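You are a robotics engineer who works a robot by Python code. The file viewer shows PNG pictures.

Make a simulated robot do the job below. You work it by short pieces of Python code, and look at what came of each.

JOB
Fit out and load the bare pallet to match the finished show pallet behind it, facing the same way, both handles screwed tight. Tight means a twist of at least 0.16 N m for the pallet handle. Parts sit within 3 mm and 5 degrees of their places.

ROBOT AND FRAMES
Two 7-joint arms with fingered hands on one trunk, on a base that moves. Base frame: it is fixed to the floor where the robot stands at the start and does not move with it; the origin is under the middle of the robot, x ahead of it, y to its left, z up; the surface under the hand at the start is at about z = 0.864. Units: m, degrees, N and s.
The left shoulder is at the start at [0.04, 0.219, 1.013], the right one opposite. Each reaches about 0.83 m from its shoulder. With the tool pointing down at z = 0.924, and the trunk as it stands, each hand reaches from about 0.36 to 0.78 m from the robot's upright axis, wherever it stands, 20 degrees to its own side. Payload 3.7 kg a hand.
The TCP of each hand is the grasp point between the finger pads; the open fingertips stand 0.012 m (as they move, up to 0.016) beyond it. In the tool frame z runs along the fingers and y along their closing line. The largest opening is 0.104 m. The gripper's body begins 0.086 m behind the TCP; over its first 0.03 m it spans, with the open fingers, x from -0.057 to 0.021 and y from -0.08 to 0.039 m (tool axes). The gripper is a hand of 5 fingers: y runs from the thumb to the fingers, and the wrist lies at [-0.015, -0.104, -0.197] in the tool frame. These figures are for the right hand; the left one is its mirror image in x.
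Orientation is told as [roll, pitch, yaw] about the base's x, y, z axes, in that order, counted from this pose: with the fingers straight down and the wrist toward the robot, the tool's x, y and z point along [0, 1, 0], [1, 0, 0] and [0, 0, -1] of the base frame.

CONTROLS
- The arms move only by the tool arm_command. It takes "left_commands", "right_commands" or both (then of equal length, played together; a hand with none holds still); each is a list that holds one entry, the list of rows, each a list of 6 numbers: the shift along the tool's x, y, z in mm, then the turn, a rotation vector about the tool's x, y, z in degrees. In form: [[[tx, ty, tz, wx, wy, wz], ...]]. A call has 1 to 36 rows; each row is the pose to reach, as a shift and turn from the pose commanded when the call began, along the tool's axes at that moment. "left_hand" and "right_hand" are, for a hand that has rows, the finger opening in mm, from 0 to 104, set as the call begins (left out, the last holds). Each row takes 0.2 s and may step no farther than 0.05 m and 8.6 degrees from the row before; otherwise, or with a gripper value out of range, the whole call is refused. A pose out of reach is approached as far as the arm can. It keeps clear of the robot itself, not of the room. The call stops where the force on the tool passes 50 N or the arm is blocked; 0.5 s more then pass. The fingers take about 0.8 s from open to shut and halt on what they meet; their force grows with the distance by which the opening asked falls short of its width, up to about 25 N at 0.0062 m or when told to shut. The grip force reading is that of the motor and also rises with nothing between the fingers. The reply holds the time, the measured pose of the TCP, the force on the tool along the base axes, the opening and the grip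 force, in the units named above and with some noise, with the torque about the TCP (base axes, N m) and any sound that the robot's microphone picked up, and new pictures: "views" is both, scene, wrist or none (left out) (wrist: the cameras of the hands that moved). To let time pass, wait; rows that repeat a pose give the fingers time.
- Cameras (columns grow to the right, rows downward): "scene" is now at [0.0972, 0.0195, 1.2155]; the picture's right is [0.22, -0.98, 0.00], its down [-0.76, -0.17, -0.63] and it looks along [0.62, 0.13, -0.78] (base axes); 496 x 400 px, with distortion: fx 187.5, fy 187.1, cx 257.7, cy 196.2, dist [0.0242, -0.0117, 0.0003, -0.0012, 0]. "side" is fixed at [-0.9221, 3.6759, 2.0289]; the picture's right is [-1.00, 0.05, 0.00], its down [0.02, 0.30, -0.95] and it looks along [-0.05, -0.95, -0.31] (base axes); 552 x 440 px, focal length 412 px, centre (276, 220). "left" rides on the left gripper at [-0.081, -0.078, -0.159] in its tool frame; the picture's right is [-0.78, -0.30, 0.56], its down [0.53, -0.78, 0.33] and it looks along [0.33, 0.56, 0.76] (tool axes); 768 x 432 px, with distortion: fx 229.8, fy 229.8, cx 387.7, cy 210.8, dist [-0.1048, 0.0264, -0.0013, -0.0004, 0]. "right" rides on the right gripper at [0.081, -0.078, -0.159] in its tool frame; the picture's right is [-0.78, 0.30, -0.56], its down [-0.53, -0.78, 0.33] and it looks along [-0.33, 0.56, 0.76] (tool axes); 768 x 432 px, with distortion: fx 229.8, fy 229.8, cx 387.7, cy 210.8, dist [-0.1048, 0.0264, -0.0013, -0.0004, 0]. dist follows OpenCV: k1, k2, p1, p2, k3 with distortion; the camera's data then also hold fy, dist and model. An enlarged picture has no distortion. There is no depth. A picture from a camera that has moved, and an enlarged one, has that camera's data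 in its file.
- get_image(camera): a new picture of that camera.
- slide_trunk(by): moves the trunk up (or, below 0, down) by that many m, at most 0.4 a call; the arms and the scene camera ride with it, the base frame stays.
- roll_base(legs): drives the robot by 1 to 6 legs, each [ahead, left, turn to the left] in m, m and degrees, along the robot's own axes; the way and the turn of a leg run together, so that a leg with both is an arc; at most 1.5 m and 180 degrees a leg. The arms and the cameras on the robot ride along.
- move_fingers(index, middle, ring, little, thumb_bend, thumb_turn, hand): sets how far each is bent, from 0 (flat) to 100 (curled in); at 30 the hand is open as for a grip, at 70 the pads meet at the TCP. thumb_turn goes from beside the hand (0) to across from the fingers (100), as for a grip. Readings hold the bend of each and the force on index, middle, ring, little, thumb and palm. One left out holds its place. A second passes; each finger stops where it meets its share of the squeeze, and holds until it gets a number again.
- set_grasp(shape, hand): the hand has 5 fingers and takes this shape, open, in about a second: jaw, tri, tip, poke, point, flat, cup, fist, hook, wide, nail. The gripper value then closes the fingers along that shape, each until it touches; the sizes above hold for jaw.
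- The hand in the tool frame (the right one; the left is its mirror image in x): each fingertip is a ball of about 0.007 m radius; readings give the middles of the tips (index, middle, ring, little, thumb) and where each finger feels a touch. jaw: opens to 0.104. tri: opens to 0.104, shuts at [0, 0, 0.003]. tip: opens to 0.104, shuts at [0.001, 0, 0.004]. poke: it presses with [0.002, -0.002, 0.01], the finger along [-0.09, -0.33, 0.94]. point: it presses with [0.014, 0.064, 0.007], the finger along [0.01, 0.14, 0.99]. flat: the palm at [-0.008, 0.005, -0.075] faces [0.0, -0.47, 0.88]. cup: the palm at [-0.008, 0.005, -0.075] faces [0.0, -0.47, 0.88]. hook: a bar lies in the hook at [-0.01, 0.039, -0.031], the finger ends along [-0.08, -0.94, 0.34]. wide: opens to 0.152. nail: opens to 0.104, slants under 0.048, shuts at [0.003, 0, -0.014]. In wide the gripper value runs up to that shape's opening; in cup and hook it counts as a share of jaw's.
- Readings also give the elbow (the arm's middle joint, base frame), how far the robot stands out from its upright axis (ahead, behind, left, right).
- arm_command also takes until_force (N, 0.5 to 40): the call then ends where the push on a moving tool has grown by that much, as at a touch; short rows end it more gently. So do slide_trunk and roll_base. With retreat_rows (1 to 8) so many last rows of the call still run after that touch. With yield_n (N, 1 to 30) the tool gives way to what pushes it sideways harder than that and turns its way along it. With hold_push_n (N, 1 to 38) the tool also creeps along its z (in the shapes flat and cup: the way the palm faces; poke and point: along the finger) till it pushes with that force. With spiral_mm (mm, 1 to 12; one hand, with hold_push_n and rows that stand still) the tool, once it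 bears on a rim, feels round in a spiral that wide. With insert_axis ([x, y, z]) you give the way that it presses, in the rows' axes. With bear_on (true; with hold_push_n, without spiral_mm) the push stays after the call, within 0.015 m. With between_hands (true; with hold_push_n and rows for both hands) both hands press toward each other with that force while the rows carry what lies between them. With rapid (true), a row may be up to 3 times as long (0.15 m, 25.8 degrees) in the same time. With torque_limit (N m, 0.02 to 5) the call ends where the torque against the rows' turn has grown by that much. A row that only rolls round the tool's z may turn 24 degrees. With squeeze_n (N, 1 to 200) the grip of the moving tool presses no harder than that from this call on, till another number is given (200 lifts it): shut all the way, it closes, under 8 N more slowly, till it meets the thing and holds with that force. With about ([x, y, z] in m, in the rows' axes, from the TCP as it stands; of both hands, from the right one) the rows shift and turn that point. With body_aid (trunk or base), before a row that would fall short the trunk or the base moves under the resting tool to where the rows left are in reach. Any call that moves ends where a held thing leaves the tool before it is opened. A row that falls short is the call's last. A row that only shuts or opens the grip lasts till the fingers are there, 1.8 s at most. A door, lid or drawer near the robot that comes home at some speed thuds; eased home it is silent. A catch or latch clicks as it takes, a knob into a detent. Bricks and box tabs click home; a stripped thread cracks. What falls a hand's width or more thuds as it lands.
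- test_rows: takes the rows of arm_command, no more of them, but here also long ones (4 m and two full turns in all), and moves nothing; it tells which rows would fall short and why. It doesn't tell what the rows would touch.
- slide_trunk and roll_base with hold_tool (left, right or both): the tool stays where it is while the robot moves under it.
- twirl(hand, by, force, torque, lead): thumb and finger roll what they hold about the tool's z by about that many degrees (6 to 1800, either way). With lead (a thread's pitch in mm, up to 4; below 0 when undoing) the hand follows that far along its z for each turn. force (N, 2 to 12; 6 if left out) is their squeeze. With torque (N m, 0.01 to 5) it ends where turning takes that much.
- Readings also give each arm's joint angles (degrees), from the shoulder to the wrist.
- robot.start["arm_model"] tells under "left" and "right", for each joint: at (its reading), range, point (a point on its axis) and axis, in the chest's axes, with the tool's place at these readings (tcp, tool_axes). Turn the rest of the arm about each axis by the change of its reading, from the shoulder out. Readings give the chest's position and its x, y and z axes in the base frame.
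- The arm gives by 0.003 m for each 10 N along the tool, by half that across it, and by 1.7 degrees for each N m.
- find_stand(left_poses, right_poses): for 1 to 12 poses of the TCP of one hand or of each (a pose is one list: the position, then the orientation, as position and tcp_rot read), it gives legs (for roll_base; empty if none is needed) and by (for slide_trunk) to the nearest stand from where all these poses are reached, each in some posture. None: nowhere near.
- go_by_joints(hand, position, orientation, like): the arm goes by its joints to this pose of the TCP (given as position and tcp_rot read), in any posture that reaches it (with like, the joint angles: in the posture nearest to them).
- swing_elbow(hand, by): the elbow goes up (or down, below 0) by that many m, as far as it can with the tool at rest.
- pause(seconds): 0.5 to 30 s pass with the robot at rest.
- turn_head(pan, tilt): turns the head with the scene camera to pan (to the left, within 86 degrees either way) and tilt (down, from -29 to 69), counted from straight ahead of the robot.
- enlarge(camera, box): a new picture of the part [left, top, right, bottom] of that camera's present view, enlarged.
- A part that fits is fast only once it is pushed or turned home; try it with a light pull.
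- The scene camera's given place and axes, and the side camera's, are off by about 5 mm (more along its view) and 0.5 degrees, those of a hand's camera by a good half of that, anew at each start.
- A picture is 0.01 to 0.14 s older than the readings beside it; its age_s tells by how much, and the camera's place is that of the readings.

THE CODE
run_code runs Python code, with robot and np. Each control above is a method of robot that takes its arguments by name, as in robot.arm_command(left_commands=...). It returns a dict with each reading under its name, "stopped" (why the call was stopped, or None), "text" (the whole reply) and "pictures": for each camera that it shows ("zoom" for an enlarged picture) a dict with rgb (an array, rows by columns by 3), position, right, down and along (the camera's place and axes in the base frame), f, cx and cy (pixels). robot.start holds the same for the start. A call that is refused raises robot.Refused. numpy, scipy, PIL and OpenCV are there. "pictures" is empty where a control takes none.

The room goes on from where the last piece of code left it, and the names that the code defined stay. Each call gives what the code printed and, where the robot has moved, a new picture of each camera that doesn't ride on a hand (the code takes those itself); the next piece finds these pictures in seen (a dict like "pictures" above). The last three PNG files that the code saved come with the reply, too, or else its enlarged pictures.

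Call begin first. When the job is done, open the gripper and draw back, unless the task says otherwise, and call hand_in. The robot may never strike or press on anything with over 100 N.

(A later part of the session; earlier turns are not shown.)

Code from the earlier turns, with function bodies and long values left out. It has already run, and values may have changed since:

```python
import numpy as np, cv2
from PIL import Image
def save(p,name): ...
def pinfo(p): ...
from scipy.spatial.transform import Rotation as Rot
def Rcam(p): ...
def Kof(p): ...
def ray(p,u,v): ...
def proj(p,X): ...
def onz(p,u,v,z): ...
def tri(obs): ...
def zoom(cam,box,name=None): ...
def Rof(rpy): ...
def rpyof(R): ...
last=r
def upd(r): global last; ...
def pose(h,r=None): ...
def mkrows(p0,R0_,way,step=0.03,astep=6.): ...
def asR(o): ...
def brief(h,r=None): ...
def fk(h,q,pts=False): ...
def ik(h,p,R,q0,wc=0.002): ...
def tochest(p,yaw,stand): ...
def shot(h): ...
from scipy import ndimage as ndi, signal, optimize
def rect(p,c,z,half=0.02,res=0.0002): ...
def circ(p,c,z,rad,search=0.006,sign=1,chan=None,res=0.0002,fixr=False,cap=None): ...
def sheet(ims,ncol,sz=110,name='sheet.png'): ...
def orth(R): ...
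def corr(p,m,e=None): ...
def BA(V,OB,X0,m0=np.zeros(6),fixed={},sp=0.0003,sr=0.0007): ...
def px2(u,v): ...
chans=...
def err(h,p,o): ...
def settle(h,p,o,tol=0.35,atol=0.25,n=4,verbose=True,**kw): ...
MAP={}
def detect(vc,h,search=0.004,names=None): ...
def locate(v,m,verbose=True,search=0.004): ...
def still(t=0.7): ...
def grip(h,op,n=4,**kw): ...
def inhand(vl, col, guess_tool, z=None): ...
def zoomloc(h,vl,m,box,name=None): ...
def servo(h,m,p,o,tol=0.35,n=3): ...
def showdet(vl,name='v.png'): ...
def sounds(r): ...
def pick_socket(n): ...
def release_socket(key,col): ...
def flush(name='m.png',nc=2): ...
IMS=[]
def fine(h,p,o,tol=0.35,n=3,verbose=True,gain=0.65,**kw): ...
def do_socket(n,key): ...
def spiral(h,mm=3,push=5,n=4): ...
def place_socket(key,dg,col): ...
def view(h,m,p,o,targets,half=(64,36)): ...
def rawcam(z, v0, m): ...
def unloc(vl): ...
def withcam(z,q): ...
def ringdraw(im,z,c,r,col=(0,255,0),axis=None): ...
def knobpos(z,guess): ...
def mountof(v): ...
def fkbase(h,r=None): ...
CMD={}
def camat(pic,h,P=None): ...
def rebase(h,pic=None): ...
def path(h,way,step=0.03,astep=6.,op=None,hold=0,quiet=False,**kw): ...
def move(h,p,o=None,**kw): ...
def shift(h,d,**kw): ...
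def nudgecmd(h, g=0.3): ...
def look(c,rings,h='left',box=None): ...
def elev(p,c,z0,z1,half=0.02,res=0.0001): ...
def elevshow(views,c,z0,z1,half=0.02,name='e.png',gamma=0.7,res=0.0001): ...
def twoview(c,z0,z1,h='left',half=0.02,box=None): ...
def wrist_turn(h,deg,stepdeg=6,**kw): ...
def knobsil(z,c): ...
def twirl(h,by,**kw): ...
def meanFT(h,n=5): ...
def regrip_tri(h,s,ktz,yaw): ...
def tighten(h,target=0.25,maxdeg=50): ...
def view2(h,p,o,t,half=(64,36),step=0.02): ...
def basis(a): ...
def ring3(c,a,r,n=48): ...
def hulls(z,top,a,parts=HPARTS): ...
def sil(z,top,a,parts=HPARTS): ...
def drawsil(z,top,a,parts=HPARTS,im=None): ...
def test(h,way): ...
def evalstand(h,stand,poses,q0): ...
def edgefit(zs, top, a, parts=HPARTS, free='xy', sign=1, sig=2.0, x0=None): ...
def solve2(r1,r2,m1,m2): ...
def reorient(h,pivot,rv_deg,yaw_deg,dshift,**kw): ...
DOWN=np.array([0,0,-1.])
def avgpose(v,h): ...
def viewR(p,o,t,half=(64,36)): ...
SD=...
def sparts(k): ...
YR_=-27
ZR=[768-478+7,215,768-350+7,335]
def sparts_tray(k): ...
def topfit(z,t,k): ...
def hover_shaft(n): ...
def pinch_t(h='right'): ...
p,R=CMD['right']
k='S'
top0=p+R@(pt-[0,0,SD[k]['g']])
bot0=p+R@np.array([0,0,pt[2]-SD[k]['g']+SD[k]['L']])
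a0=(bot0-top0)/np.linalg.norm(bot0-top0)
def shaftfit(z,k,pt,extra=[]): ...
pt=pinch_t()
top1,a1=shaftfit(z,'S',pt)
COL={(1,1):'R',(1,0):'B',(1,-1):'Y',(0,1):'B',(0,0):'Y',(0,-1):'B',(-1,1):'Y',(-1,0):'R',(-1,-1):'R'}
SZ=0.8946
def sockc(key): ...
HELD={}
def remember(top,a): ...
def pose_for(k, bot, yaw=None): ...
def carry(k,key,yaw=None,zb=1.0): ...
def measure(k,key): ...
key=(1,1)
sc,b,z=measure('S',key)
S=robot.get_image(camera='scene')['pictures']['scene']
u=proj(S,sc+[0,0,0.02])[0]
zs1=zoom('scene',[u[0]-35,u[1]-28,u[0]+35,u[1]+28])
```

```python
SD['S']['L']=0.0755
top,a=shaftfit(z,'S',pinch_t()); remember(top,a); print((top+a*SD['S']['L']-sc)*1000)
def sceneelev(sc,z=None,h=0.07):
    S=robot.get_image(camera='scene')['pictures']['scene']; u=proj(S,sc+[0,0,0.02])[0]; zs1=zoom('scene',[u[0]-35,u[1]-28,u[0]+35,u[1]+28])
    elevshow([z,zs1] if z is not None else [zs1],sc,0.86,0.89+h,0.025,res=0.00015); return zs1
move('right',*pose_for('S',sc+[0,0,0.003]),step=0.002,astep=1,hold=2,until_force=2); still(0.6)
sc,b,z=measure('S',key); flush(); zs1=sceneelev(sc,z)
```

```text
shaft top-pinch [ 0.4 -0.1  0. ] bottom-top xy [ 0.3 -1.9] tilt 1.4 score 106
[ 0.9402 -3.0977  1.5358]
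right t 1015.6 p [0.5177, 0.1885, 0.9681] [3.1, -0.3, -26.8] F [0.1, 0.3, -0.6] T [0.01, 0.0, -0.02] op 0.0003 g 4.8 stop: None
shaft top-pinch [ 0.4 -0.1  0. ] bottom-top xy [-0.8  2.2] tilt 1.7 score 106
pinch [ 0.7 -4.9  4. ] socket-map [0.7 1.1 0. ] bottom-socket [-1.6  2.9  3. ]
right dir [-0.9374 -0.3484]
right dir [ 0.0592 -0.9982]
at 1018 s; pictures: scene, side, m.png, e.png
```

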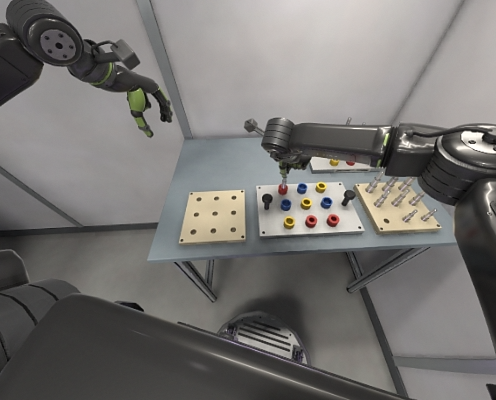

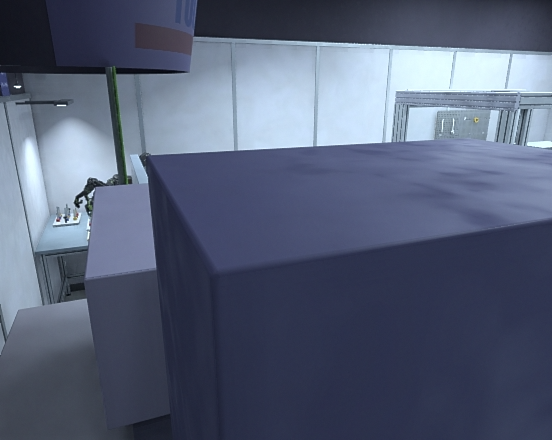

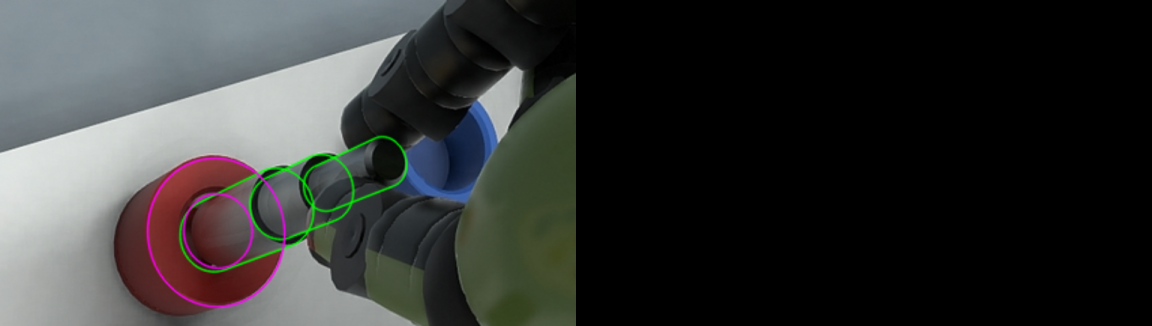

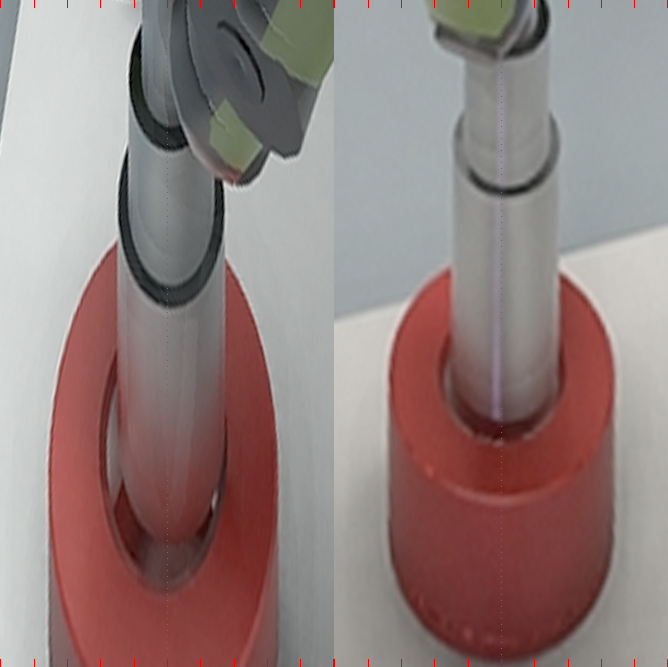

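```python
def insert(d,depth=0.028,f=2.5):
    z0=CMD['right'][0][2]
    shift('right',[d[0]*1e-3,d[1]*1e-3,0],hold=2,quiet=True)
    r=shift('right',[0,0,-depth],step=0.001,until_force=f); still(0.5); print('travel',round((z0-CMD['right'][0][2])*1000,1),last['right_mean force'],last['right_finger forces'],[last['right_fingertips'][i] for i in (0,4)])
insert([1.1,0.7])
z=camat(zoom('right',ZR),'right'); zs1=sceneelev(sc,z)
```

```text
right t 1024.1 p [0.52, 0.189, 0.9472] [3.1, -0.2, -26.8] F [-1.6, 0.5, 1.7] T [0.02, 0.0, 0.01] op 0.0003 g 4.9 stop: stopped in row 26 (right hand): the force on the tool changed by as much as was asked; the commanded pose now lies on the row's line, as far along as the tool got
travel 21.4 [0.24, 0.32, 1.29] [6.6, 0.1, 0.0, 0.0, 6.5, 0.0] [[0.0009, 0.0046, 0.0049], [0.0005, -0.0143, 0.0032]]
right dir [-0.9389 -0.3441]
right dir [ 0.0592 -0.9982]
at 1025 s; pictures: scene, side, e.png
```

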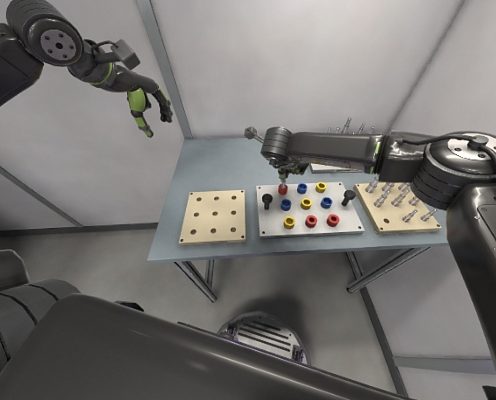

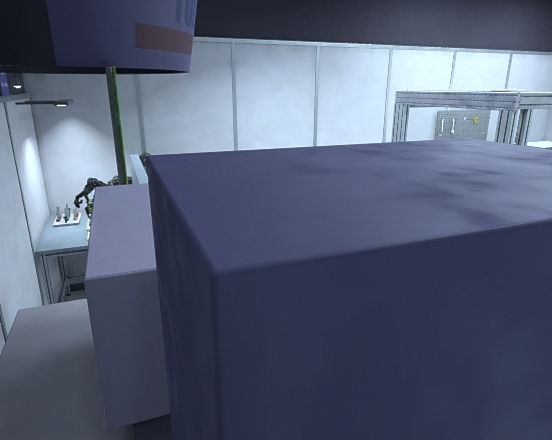

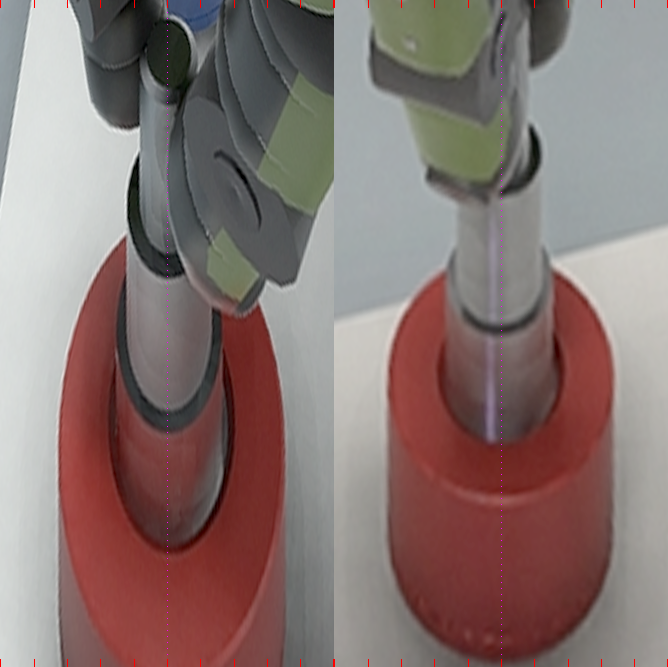

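```python
def release(k):
    grip('right',2000*SD[k]['r'][0]+26,n=4)
    shift('right',[0,0,0.024],step=0.004,quiet=True); shift('right',[0,0,0.05],step=0.012,hold=1,quiet=True)
def pick_shaft(n,sq=5):
    k=n[0]; t2=hover_shaft(n); IMS.clear()
    grip('right',2000*SD[k]['r'][0]+4,n=2)
    grip('right',0,squeeze_n=sq,n=6); pt=pinch_t(); print('pinch',(pt*1000).round(1),last['right_finger forces'])
    assert min(last['right_finger forces'][0],last['right_finger forces'][4])>2
    r=shift('right',[0,0,0.024],step=0.002,hold=1,until_force=5,quiet=True); assert not r['stopped']
    shift('right',[0,0,0.02],step=0.005,hold=2,quiet=True); pt=pinch_t(); print('pinch',(pt*1000).round(1),last['right_finger forces'],last['right_mean force'])
    z=camat(zoom('right',ZR),'right'); top,a=shaftfit(z,k,pt); remember(top,a); im=drawsil(z,top,a,sparts(k)); IMS.append(cv2.resize(im[20:260,180:604],(768,435)))
def approach(k,key,yaw=None):
    carry(k,key,yaw); sc,b,z=measure(k,key)
    r=move('right',*pose_for(k,sc+[0,0,0.005],yaw),step=0.003,astep=1,hold=2,until_force=2,quiet=True); still(0.6)
    z=camat(zoom('right',ZR),'right'); flush(); zs1=sceneelev(sc,z,0.08); return sc,z,zs1
release('S')
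pick_shaft('SM'); key=(-1,0); sc,z,zs1=approach('S',key)
```

```text
right t 1026.6 p [0.5197, 0.1895, 0.9465] [3.1, -0.5, -26.7] F [0.0, -0.9, 0.4] T [0.01, 0.02, 0.01] op 0.0349 g 0.0 stop: None
   fing [0.0, 0.1, 0.1, 0.0, 0.0, 0.0] [[-0.0001, 0.025, 0.0042], [-0.0096, -0.0041, -0.0467], [-0.0004, -0.0259, 0.0026]]
hover fit [0.28 0.27 0.  ] read-cmd [-0.3 -0.3  1.5]
low fit [0.17 0.32 0.  ]
right t 1043.5 p [0.4969, -0.2145, 0.9232] [-0.2, 0.0, -26.9] F [0.4, -1.0, 0.3] T [-0.04, -0.01, -0.02] op 0.0141 g 0.1 stop: None
   fing [0.0, 0.1, 0.0, 0.0, 0.0, 0.0] [[0.0013, 0.0133, 0.0039], [-0.0084, -0.0042, -0.0479], [0.001, -0.0152, 0.0026]]
right t 1045.5 p [0.4969, -0.2146, 0.9234] [-0.2, -0.1, -26.9] F [0.1, 0.0, 0.7] T [-0.02, 0.01, -0.03] op 0.0001 g 5.3 stop: None
   fing [6.4, 0.0, 0.1, 0.0, 6.3, 0.1] [[0.001, 0.0092, 0.0048], [-0.0077, -0.0037, -0.0558], [-0.0006, -0.0095, 0.0029]]
pinch [ 0.7 -0.1  4.2] [6.3, 0.1, 0.0, 0.0, 6.2, 0.0]
pinch [ 1.  -0.1  4.4] [5.8, 0.0, 0.0, 0.1, 5.8, 0.0] [0.13, 0.14, -0.83]
shaft top-pinch [-0.7 -1.4  0. ] bottom-top xy [-1.3  2.3] tilt 2.0 score 111
shaft top-pinch [ 0.8 -0.2  0. ] bottom-top xy [-3.  -1.4] tilt 2.5 score 128
pinch [ 1.  -0.1  4.4] socket-map [0.4 1.  0. ] bottom-socket [-1.9 -1.3 20. ]
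right dir [-0.9268 -0.3756]
right dir [-0.2303 -0.9731]
at 1069 s; pictures: scene, side, m.png, e.png
```

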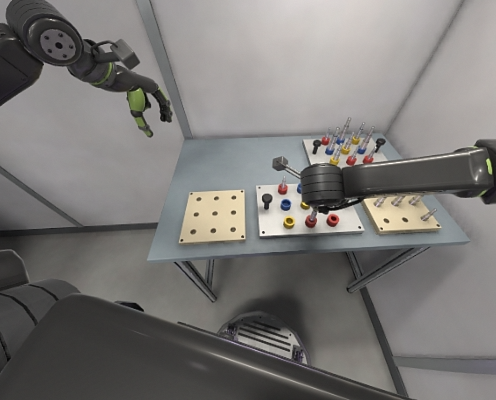

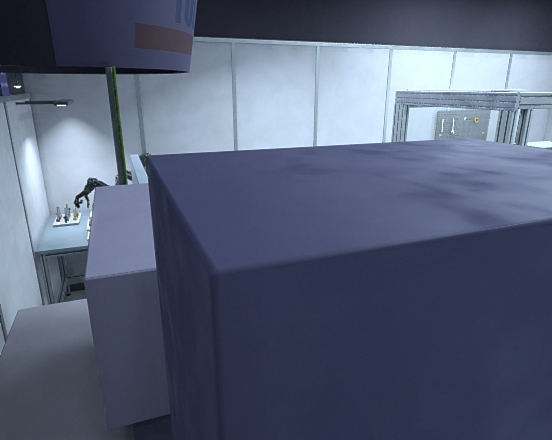

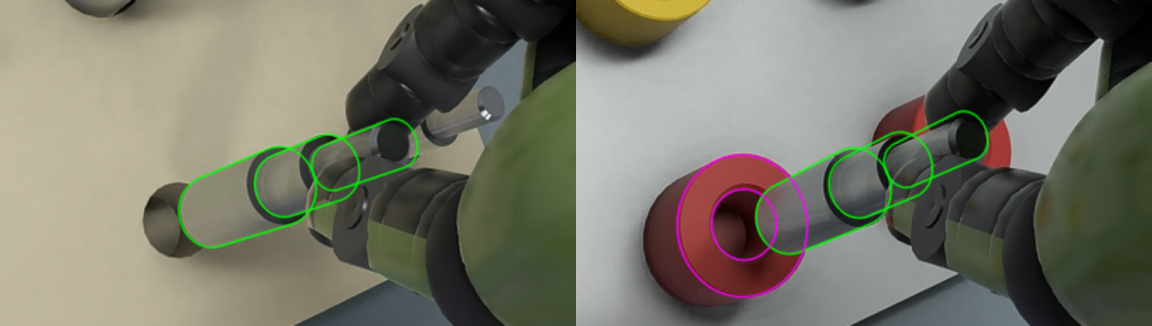

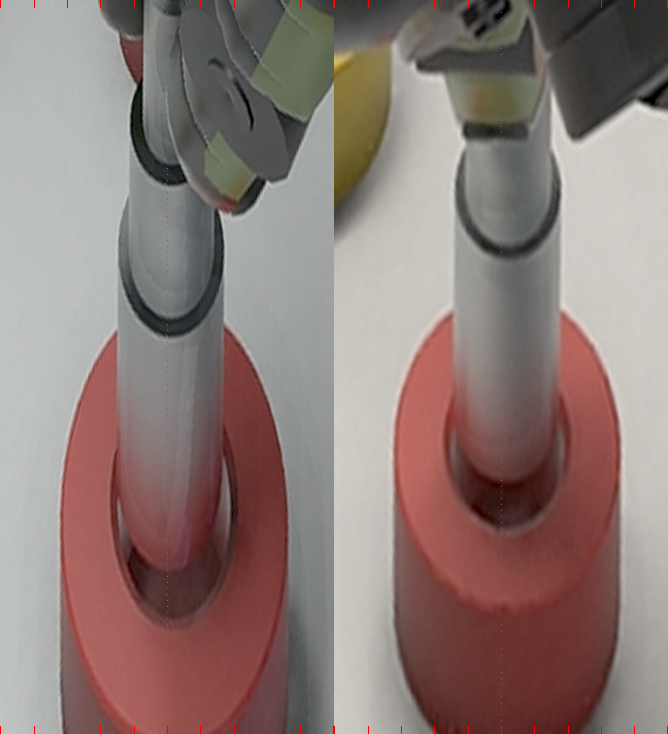

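```python
def insert(d,depth=0.029,f=2.5):
    z0=CMD['right'][0][2]
    shift('right',[d[0]*1e-3,d[1]*1e-3,0],hold=2,quiet=True)
    r=shift('right',[0,0,-depth],step=0.001,until_force=f); still(0.5); tr=(z0-CMD['right'][0][2])*1000
    print('travel',round(tr,1),last['right_mean force'],last['right_finger forces'],[last['right_fingertips'][i] for i in (0,4)]); return tr
tr=insert([-0.8,0.0])
if tr>20:
    release('S'); pick_shaft('SR'); key=(-1,-1); sc,z,zs1=approach('S',key)
```

```text
right t 1075.2 p [0.4037, 0.0802, 0.9465] [0.8, -3.0, -27.5] F [0.3, -0.9, 1.1] T [0.04, 0.01, 0.01] op 0.0001 g 5.4 stop: stopped in row 27 (right hand): the force on the tool changed by as much as was asked; the commanded pose now lies on the row's line, as far along as the tool got
travel 23.7 [0.31, 0.1, 0.56] [6.3, 0.0, 0.0, 0.1, 6.2, 0.1] [[0.001, 0.0092, 0.0048], [0.0008, -0.0103, 0.004]]
right t 1077.7 p [0.403, 0.0798, 0.947] [0.8, -3.0, -27.5] F [1.0, 0.5, 0.6] T [0.04, 0.01, -0.03] op 0.0368 g 0.1 stop: None
   fing [0.1, 0.0, 0.0, 0.0, 0.0, 0.0] [[0.0002, 0.0247, 0.004], [-0.0093, -0.0043, -0.0468], [0.0003, -0.0251, 0.0024]]
hover fit [ 0.58 -0.26  0.  ] read-cmd [-0.   1.2  0.4]
low fit [-0.42  0.56  0.  ]
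right t 1095.3 p [0.5172, -0.276, 0.9239] [-0.4, 0.0, -27.0] F [0.3, 0.2, 0.5] T [-0.02, 0.0, 0.0] op 0.0106 g 2.0 stop: None
   fing [1.4, 0.0, 0.1, 0.1, 1.2, 0.1] [[0.0014, 0.0089, 0.0039], [-0.0088, -0.0032, -0.0534], [0.0008, -0.0122, 0.0019]]
right t 1096.7 p [0.5171, -0.2761, 0.9239] [-0.4, 0.0, -27.0] F [0.4, 1.3, 0.7] T [-0.01, 0.01, 0.05] op 0.01 g 3.0 stop: None
   fing [2.1, 0.0, 0.1, 0.0, 2.0, 0.0] [[0.0014, 0.0084, 0.0029], [-0.0091, -0.0027, -0.0543], [0.0008, -0.0122, 0.0019]]
pinch [ 1.1 -1.2  3. ] [3.0, 0.0, 0.0, 0.1, 2.8, 0.0]
pinch [ 0.7 -1.4  3.6] [5.0, 0.1, 0.0, 0.0, 5.0, 0.0] [-0.33, 0.38, -0.93]
shaft top-pinch [-0.8 -0.3  0. ] bottom-top xy [-0.2  0.3] tilt 0.3 score 112
shaft top-pinch [-0.7 -0.1  0. ] bottom-top xy [-2.7  1.3] tilt 2.2 score 130
pinch [ 1.1 -1.5  3.6] socket-map [-0.8 -0.4  0. ] bottom-socket [-1.7  2.2 20.1]
right dir [-0.9434 -0.3316]
right dir [-0.376  -0.9266]
at 1120 s; pictures: scene, side, m.png, e.png
```

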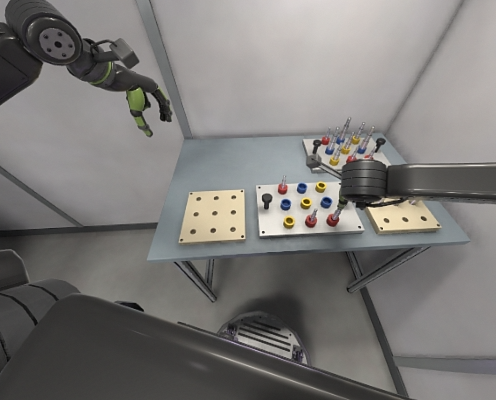

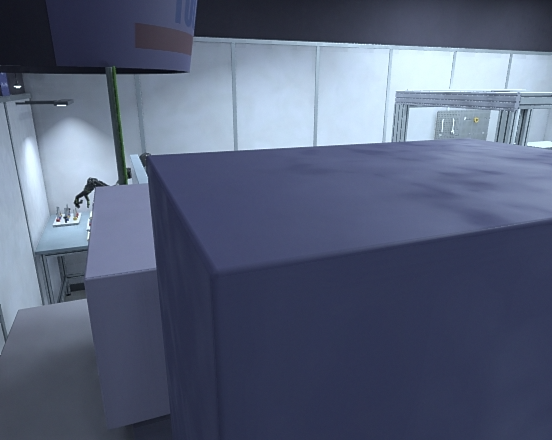

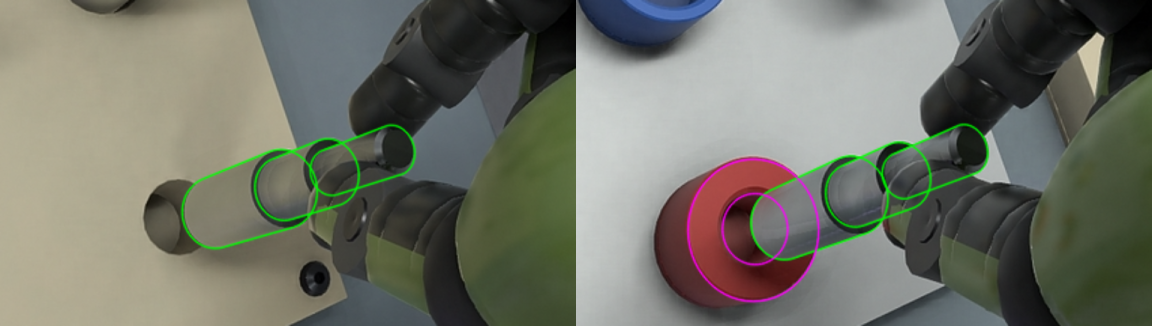

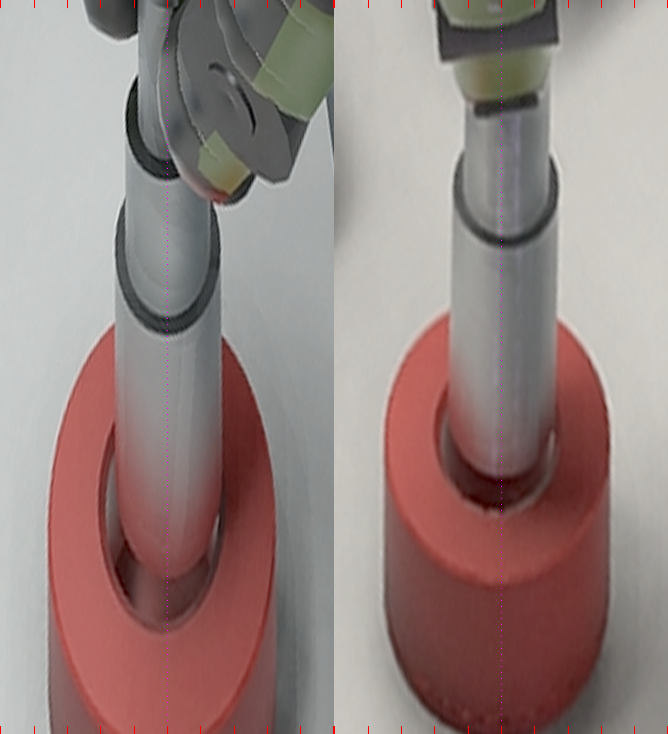

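```python
tr=insert([1.0,0.4])
SD['M']['L']=0.0955; SD['L']['L']=0.119
if tr>20:
    release('S'); pick_shaft('ML',sq=6); key=(-1,1); sc,z,zs1=approach('M',key)
```

```text
right t 1126.4 p [0.4286, 0.012, 0.9471] [0.0, -2.4, -26.9] F [0.4, 0.7, 0.1] T [0.04, -0.02, 0.0] op 0.0044 g 5.3 stop: stopped in row 28 (right hand): the force on the tool changed by as much as was asked; the commanded pose now lies on the row's line, as far along as the tool got
travel 23.2 [-0.02, 0.28, 0.38] [5.4, 0.0, 0.0, 0.0, 5.3, 0.1] [[0.0019, 0.0076, 0.0041], [0.0003, -0.0105, 0.0031]]
right t 1128.7 p [0.4285, 0.0119, 0.947] [0.0, -2.4, -26.9] F [-0.8, 0.4, -0.4] T [-0.03, 0.01, 0.02] op 0.0348 g 0.0 stop: None
   fing [0.0, 0.1, 0.0, 0.0, 0.1, 0.1] [[0.0009, 0.0253, 0.0042], [-0.0077, -0.0045, -0.0479], [0.0002, -0.0266, 0.0029]]
hover fit [-0.03 -0.33  0.  ] read-cmd [ 1.  -0.5 -0.1]
low fit [ 0.23 -0.8   0.  ]
right t 1143.9 p [0.54, -0.1366, 0.9411] [0.2, 0.1, -26.9] F [0.1, 0.4, 0.3] T [-0.01, 0.0, -0.01] op 0.0177 g 0.0 stop: None
   fing [0.0, 0.1, 0.0, 0.0, 0.0, 0.1] [[0.0012, 0.0156, 0.0045], [-0.0092, -0.0044, -0.0472], [0.0004, -0.0146, 0.0033]]
right t 1145.8 p [0.54, -0.1366, 0.9411] [0.2, 0.1, -26.9] F [0.4, -0.1, 0.1] T [-0.01, -0.01, 0.0] op 0.0078 g 6.1 stop: None
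   fing [5.0, 0.1, 0.0, 0.0, 4.8, 0.1] [[0.0013, 0.01, 0.0042], [-0.009, -0.0024, -0.0567], [-0.0003, -0.0121, 0.0026]]
pinch [ 0.5 -1.   3.4] [5.0, 0.1, 0.0, 0.0, 4.8, 0.0]
pinch [ 1.1 -0.8  3.6] [4.9, 0.0, 0.0, 0.1, 5.0, 0.0] [-0.17, -0.3, -1.76]
shaft top-pinch [-0.3 -0.6  0. ] bottom-top xy [-1.8 -0.2] tilt 1.1 score 110
shaft top-pinch [-0.2 -0.4  0. ] bottom-top xy [-1.1  0. ] tilt 0.6 score 121
pinch [ 1.1 -0.8  3.6] socket-map [-0.3  1.2  0. ] bottom-socket [-0.8 -1.1 20. ]
right dir [-0.9409 -0.3387]
right dir [-0.0492 -0.9988]
at 1169 s; pictures: scene, side, m.png, e.png
```

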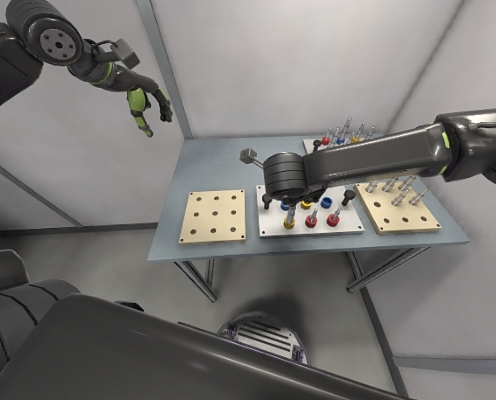

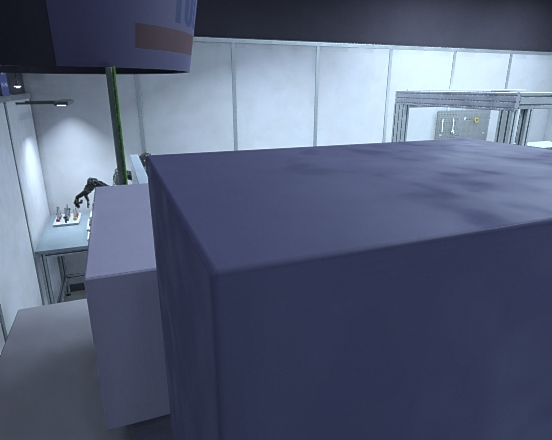

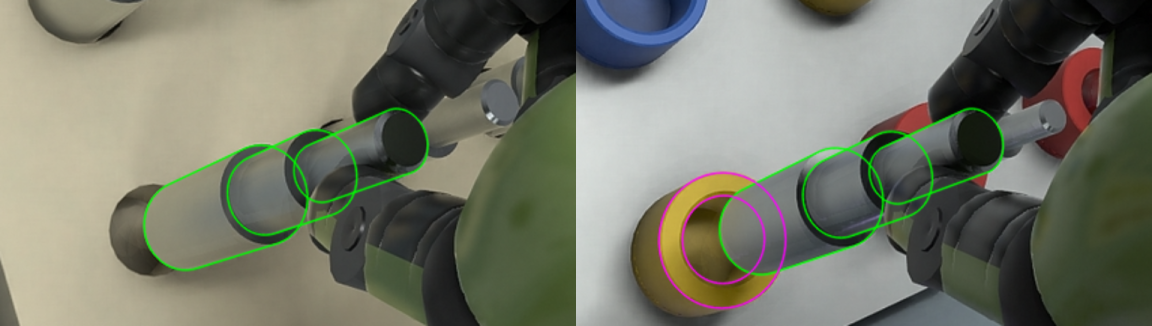

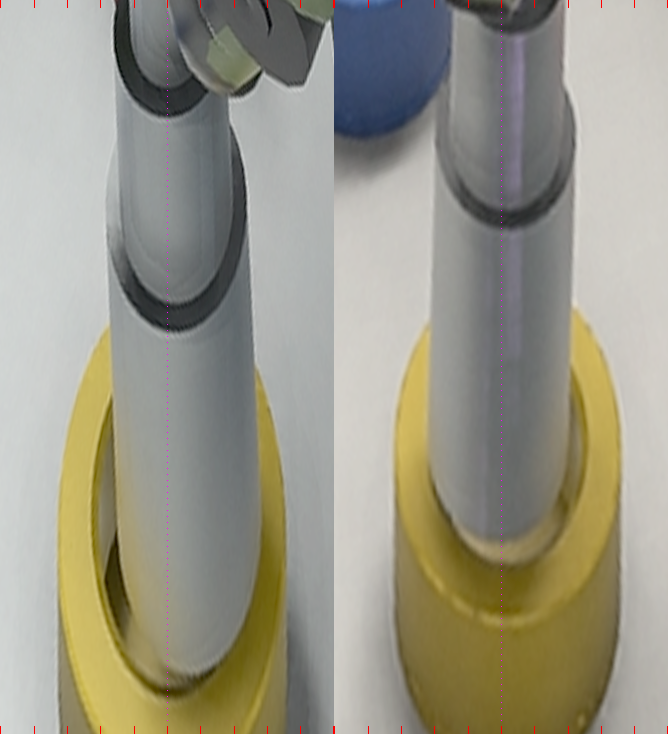

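```python
def rdirs(views,c):
    out=[]
    for p in views:
        d=np.array(c[:2])-np.array(p['position'][:2]); d/=np.linalg.norm(d); out.append(np.array([d[1],-d[0]]))
    return out
def correct(off,tilt,dz=0.0):
    r1,r2=rdirs([z,zs1],sc); d=solve2(r1,r2,*off); t=solve2(r1,r2,*tilt); print('offset',d.round(2),'tilt',t.round(2))
    piv=sc+[d[0]*1e-3,d[1]*1e-3,0.005]
    reorient('right',piv,[-t[1],t[0],0],0,[-d[0]*1e-3,-d[1]*1e-3,dz],step=0.002,astep=0.7,hold=2,quiet=True); still(0.8)
print((pinch_t()*1000).round(1),last['right_fingertips'][0],last['right_fingertips'][4],last['right_finger forces'])
correct((2.55,-1.4),(2.2,-1.4))
print((pinch_t()*1000).round(1),last['right_fingertips'][0],last['right_fingertips'][4],last['right_finger forces'])
z=camat(zoom('right',ZR),'right'); zs1=sceneelev(sc,z,0.08)
```

```text
[ 0.8 -0.1  3.3] [0.001, 0.0103, 0.0045] [0.0007, -0.0123, 0.0024] [4.8, 0.1, 0.0, 0.0, 4.7, 0.0]
offset [-3.27  1.56] tilt [-2.89  1.54]
[ 0.8 -1.   3.4] [0.001, 0.0103, 0.0045] [0.0007, -0.0123, 0.0024] [4.8, 0.0, 0.1, 0.0, 4.8, 0.0]
right dir [-0.9202 -0.3914]
right dir [-0.0495 -0.9988]
at 1175 s; pictures: scene, side, e.png
```

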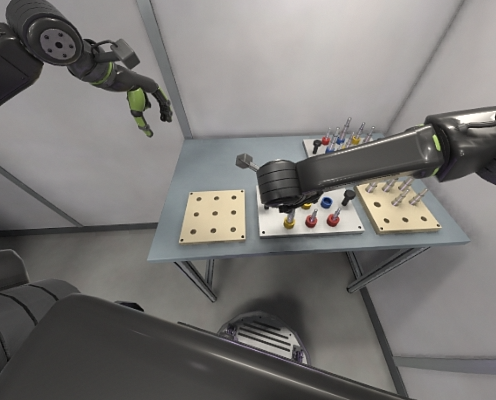

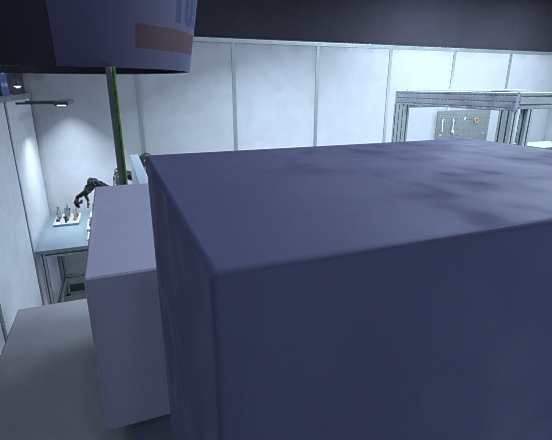

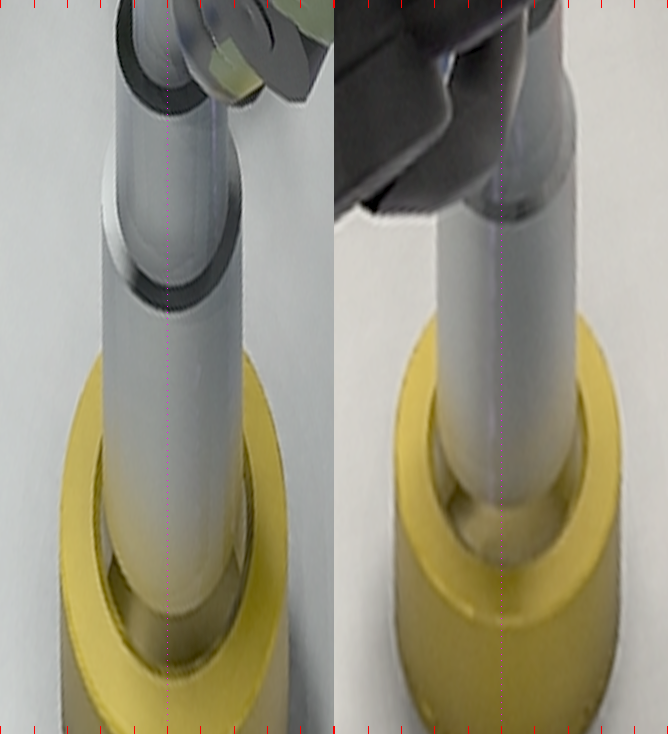

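```python
tr=insert([0.1,-0.2])
if tr>20:
    release('M'); pick_shaft('MM',sq=7); key=(0,0); sc,z,zs1=approach('M',key)
```

```text
right t 1181.5 p [0.3828, 0.1467, 0.9652] [1.0, -4.9, -26.9] F [-0.1, -0.2, 0.3] T [0.0, 0.05, -0.02] op 0.0088 g 5.5 stop: stopped in row 27 (right hand): the force on the tool changed by as much as was asked; the commanded pose now lies on the row's line, as far along as the tool got
travel 23.8 [0.31, 0.36, -0.49] [4.9, 0.0, 0.0, 0.1, 4.8, 0.0] [[0.001, 0.0103, 0.0045], [0.0007, -0.0123, 0.0024]]
right t 1183.8 p [0.3827, 0.1467, 0.9653] [1.0, -4.9, -26.9] F [-0.1, -0.1, 0.0] T [0.03, -0.01, -0.05] op 0.04 g 0.1 stop: None
   fing [0.0, 0.1, 0.0, 0.1, 0.0, 0.0] [[-0.0004, 0.0258, 0.0041], [-0.0079, -0.0038, -0.0467], [-0.0002, -0.0265, 0.003]]
hover fit [0.62 0.01 0.  ] read-cmd [-0.6 -0.3  0.5]
low fit [-0.49 -0.35  0.  ]
right t 1200.8 p [0.5603, -0.1953, 0.9407] [-0.3, 0.0, -26.7] F [0.4, -0.6, -0.4] T [0.04, 0.02, -0.03] op 0.0166 g 0.1 stop: None
   fing [0.0, 0.0, 0.0, 0.0, 0.1, 0.1] [[0.0014, 0.0147, 0.004], [-0.0092, -0.0043, -0.0487], [-0.0006, -0.0161, 0.0029]]
right t 1202.7 p [0.5603, -0.1951, 0.9403] [-0.3, 0.0, -26.7] F [0.8, 0.4, 0.4] T [0.01, -0.03, 0.0] op 0.0092 g 7.2 stop: None
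   fing [6.2, 0.1, 0.1, 0.0, 6.2, 0.0] [[0.0013, 0.0113, 0.0048], [-0.0086, -0.0032, -0.0571], [0.0001, -0.0112, 0.0033]]
pinch [0.7 0.  4. ] [6.2, 0.0, 0.0, 0.0, 6.2, 0.0]
pinch [0.7 0.  4. ] [6.3, 0.0, 0.0, 0.1, 6.1, 0.1] [0.44, 0.11, -2.33]
shaft top-pinch [ 0.1 -1.8  0. ] bottom-top xy [-1.6  0.8] tilt 1.1 score 108
shaft top-pinch [-0.4 -0.8  0. ] bottom-top xy [ 1.7 -0.4] tilt 1.1 score 124
pinch [1.  0.1 4. ] socket-map [0.  0.6 0. ] bottom-socket [ 1.5  0.2 20.1]
right dir [-0.9534 -0.3018]
right dir [-0.1454 -0.9894]
at 1226 s; pictures: scene, side, m.png, e.png
```

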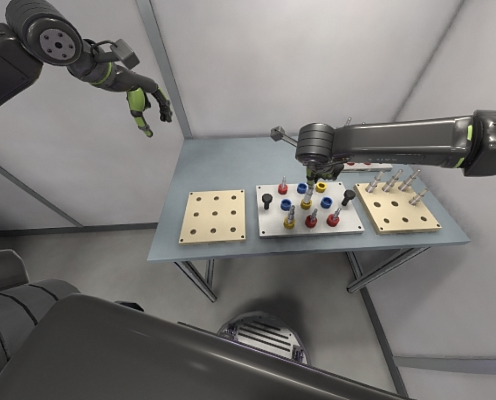

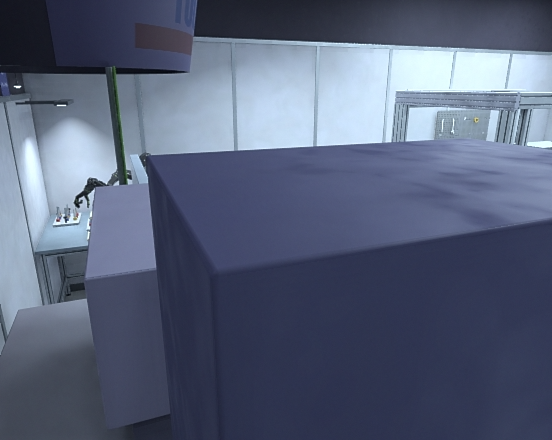

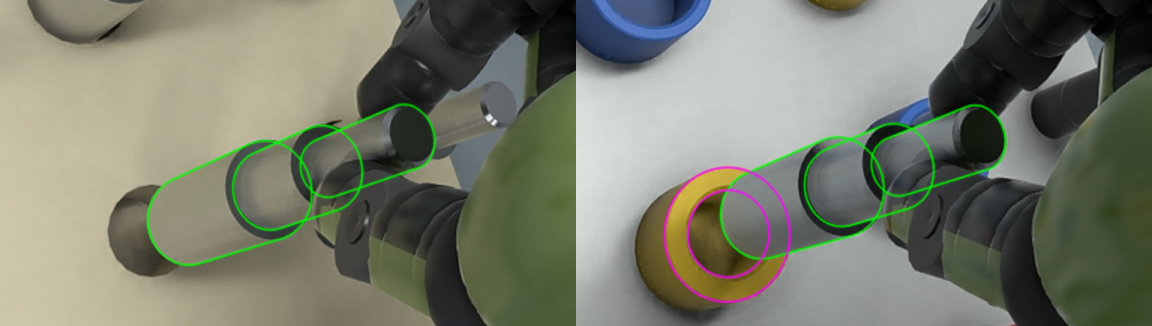

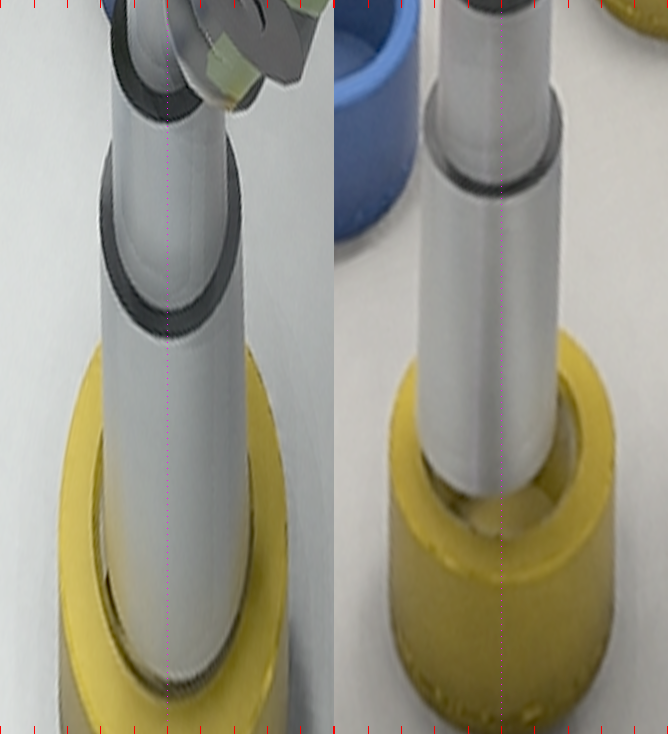

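```python
correct((0.5,-2.3),(1.1,-1.25))
z=camat(zoom('right',ZR),'right'); zs1=sceneelev(sc,z,0.08)
```

```text
offset [-1.32  2.52] tilt [-1.63  1.5 ]
right dir [-0.942  -0.3356]
right dir [-0.1454 -0.9894]
at 1228 s; pictures: scene, side, e.png
```

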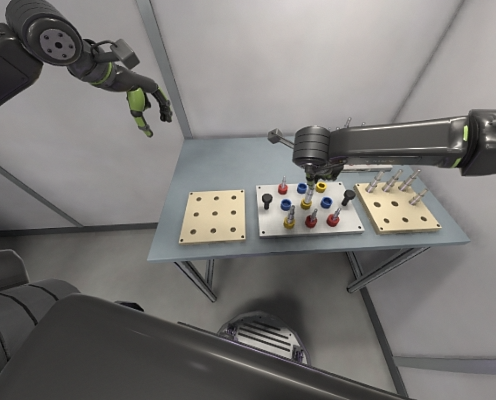

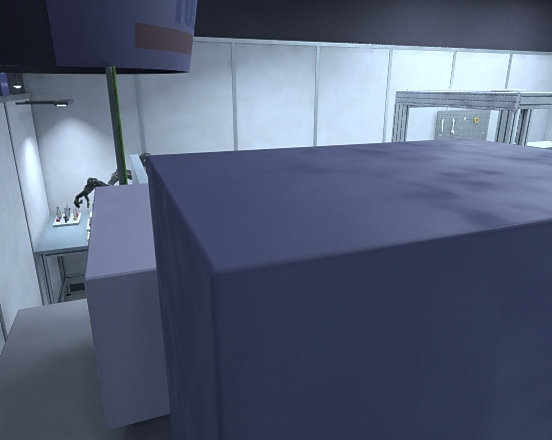

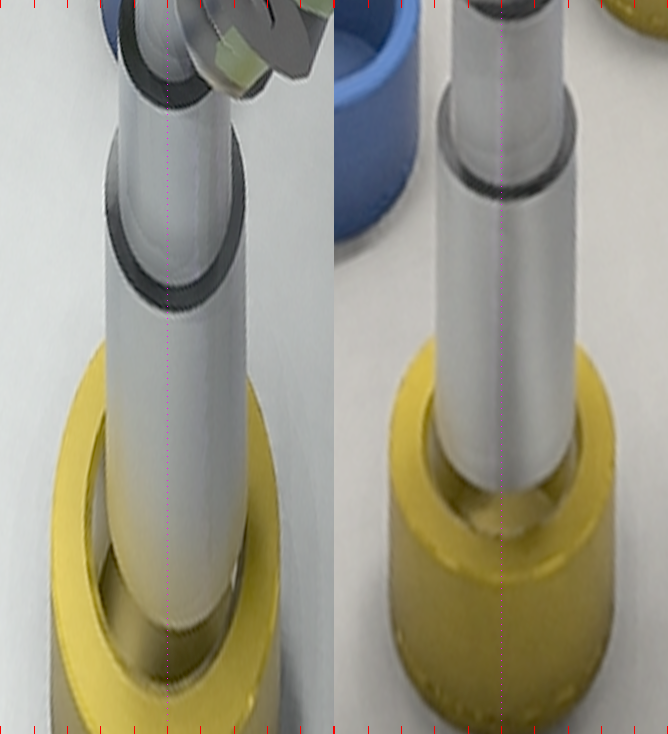

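```python
tr=insert([1.6,0.2])
if tr>20:
    release('M'); pick_shaft('MR',sq=7); key=(1,-1); sc,z,zs1=approach('M',key)
```

```text
right t 1235.0 p [0.4711, 0.1036, 0.964] [-1.3, -2.2, -26.7] F [-0.5, 0.1, -0.8] T [0.02, 0.02, -0.01] op 0.0065 g 7.1 stop: stopped in row 28 (right hand): the force on the tool changed by as much as was asked; the commanded pose now lies on the row's line, as far along as the tool got
travel 24.3 [-0.27, 0.36, -1.12] [6.0, 0.1, 0.0, 0.0, 6.0, 0.0] [[0.0013, 0.0113, 0.0048], [0.0009, -0.011, 0.0023]]
right t 1237.5 p [0.471, 0.1035, 0.9645] [-1.2, -2.2, -26.9] F [0.5, -0.1, 0.0] T [0.02, -0.05, 0.0] op 0.0355 g 0.1 stop: None
   fing [0.0, 0.1, 0.0, 0.0, 0.1, 0.0] [[-0.0003, 0.0252, 0.0041], [-0.0084, -0.0039, -0.0481], [0.0004, -0.0271, 0.003]]
hover fit [ 0.18 -0.96  0.  ] read-cmd [ 0.2  0.7 -1. ]
low fit [-0.55  0.35  0.  ]
right t 1254.1 p [0.5789, -0.2544, 0.9387] [0.1, -0.1, -26.9] F [-1.1, 0.2, 0.2] T [-0.02, 0.04, 0.02] op 0.0128 g 0.0 stop: None
   fing [0.0, 0.0, 0.0, 0.1, 0.0, 0.1] [[0.0, 0.0152, 0.0032], [-0.0091, -0.0038, -0.0465], [0.0, -0.0163, 0.0026]]
right t 1256.0 p [0.5789, -0.2545, 0.9386] [0.1, -0.2, -27.0] F [-0.4, -0.7, 0.2] T [0.03, -0.02, 0.0] op 0.0049 g 7.2 stop: None
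   fing [7.0, 0.0, 0.1, 0.0, 7.0, 0.0] [[0.0017, 0.0095, 0.0041], [-0.0088, -0.003, -0.0586], [-0.0002, -0.0115, 0.0028]]
pinch [ 0.7 -1.   3.4] [6.9, 0.1, 0.1, 0.1, 7.0, 0.1]
pinch [ 0.8 -1.   3.4] [7.4, 0.1, 0.1, 0.0, 7.5, 0.0] [0.15, 0.2, -1.88]
shaft top-pinch [ 1.  -0.4  0. ] bottom-top xy [-2.3  0.4] tilt 1.4 score 112
shaft top-pinch [ 1.1 -0.6  0. ] bottom-top xy [-1.5 -0.3] tilt 1.0 score 124
pinch [ 1.2 -1.2  3.3] socket-map [-0.7 -0.7  0. ] bottom-socket [-0.7  0.5 20.2]
right dir [-0.9335 -0.3585]
right dir [-0.2075 -0.9782]
at 1280 s; pictures: scene, side, m.png, e.png
```

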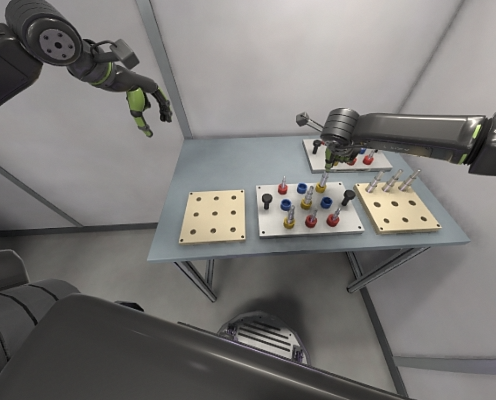

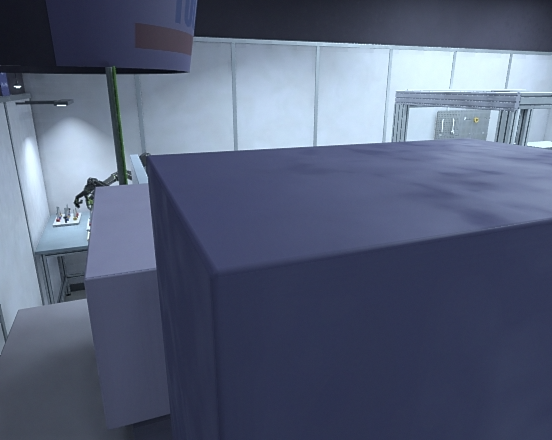

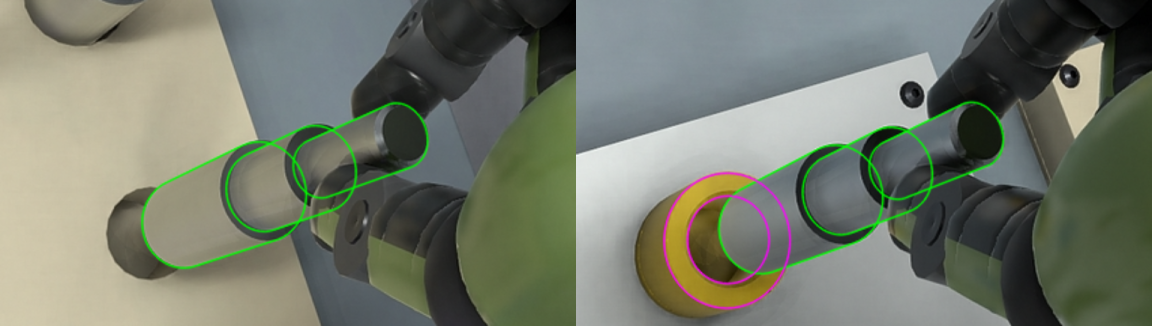

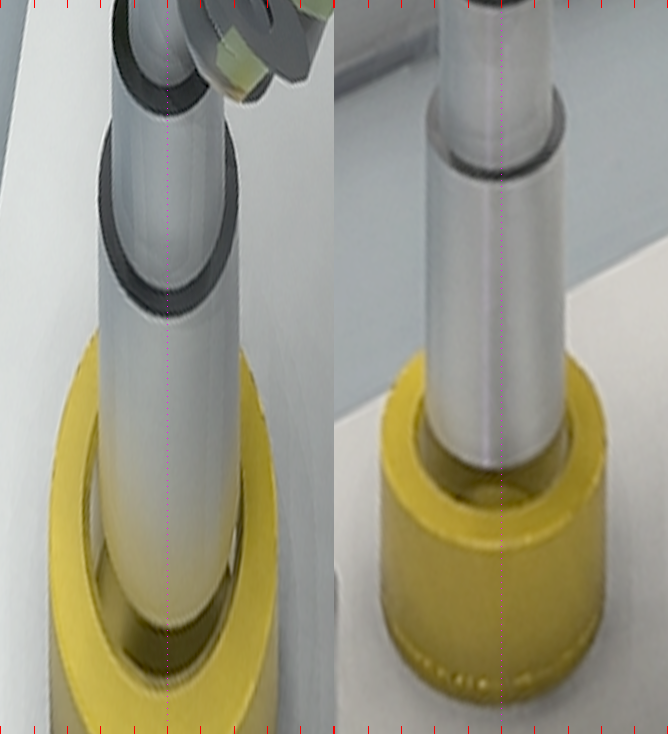

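```python
tr=insert([1.0,0.0])
if tr>20:
    release('M'); pick_shaft('LL',sq=9); key=(0,1); sc,z,zs1=approach('L',key)
```

```text
right t 1286.6 p [0.5599, 0.0565, 0.9626] [1.0, -2.1, -26.9] F [0.7, -0.1, -0.2] T [0.05, 0.02, 0.02] op 0.0055 g 6.8 stop: stopped in row 28 (right hand): the force on the tool changed by as much as was asked; the commanded pose now lies on the row's line, as far along as the tool got
travel 24.7 [0.07, -0.19, -1.07] [7.2, 0.0, 0.0, 0.0, 7.1, 0.0] [[0.0017, 0.0095, 0.0041], [0.0001, -0.0128, 0.0037]]
right t 1288.9 p [0.5602, 0.0563, 0.9626] [1.0, -2.2, -26.8] F [0.3, -0.2, -0.6] T [0.03, 0.03, 0.02] op 0.0386 g 0.0 stop: None
   fing [0.0, 0.1, 0.1, 0.1, 0.0, 0.0] [[-0.0005, 0.0265, 0.0039], [-0.0075, -0.0043, -0.0481], [0.0006, -0.0268, 0.003]]
hover fit [ 0.45 -0.04  0.  ] read-cmd [-0.2  0.4 -0.1]
low fit [ 0.09 -0.39  0.  ]
right t 1302.7 p [0.6019, -0.1139, 0.9613] [-0.3, 0.0, -27.0] F [1.0, -0.5, -0.3] T [0.01, -0.03, 0.04] op 0.0189 g 6.2 stop: None
   fing [3.1, 0.1, 0.1, 0.1, 3.3, 0.0] [[0.0012, 0.013, 0.0031], [-0.0086, -0.0038, -0.0546], [0.001, -0.0119, 0.0019]]
right t 1304.1 p [0.6019, -0.1138, 0.9613] [-0.3, 0.0, -27.0] F [-0.3, 0.0, -0.2] T [-0.01, -0.01, 0.03] op 0.0174 g 9.2 stop: None
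   fing [6.0, 0.0, 0.0, 0.0, 6.2, 0.0] [[0.001, 0.0121, 0.0036], [-0.008, -0.0025, -0.0588], [0.001, -0.0119, 0.0019]]
pinch [1.  0.1 2.8] [6.2, 0.0, 0.1, 0.0, 6.2, 0.0]
pinch [0.8 0.6 2.8] [5.6, 0.1, 0.0, 0.0, 5.6, 0.0] [-0.31, -0.05, -2.98]
shaft top-pinch [-1.  -0.1  0. ] bottom-top xy [-0.9  0. ] tilt 0.4 score 103
shaft top-pinch [-1.   0.9  0. ] bottom-top xy [-0.1 -1. ] tilt 0.5 score 115
pinch [ 1.6 -0.2  2.2] socket-map [-0.4 -1.7  0. ] bottom-socket [-0.1  2.9 20.5]
right dir [-0.9477 -0.3192]
right dir [ 0.0059 -1.    ]
at 1327 s; pictures: scene, side, m.png, e.png
```

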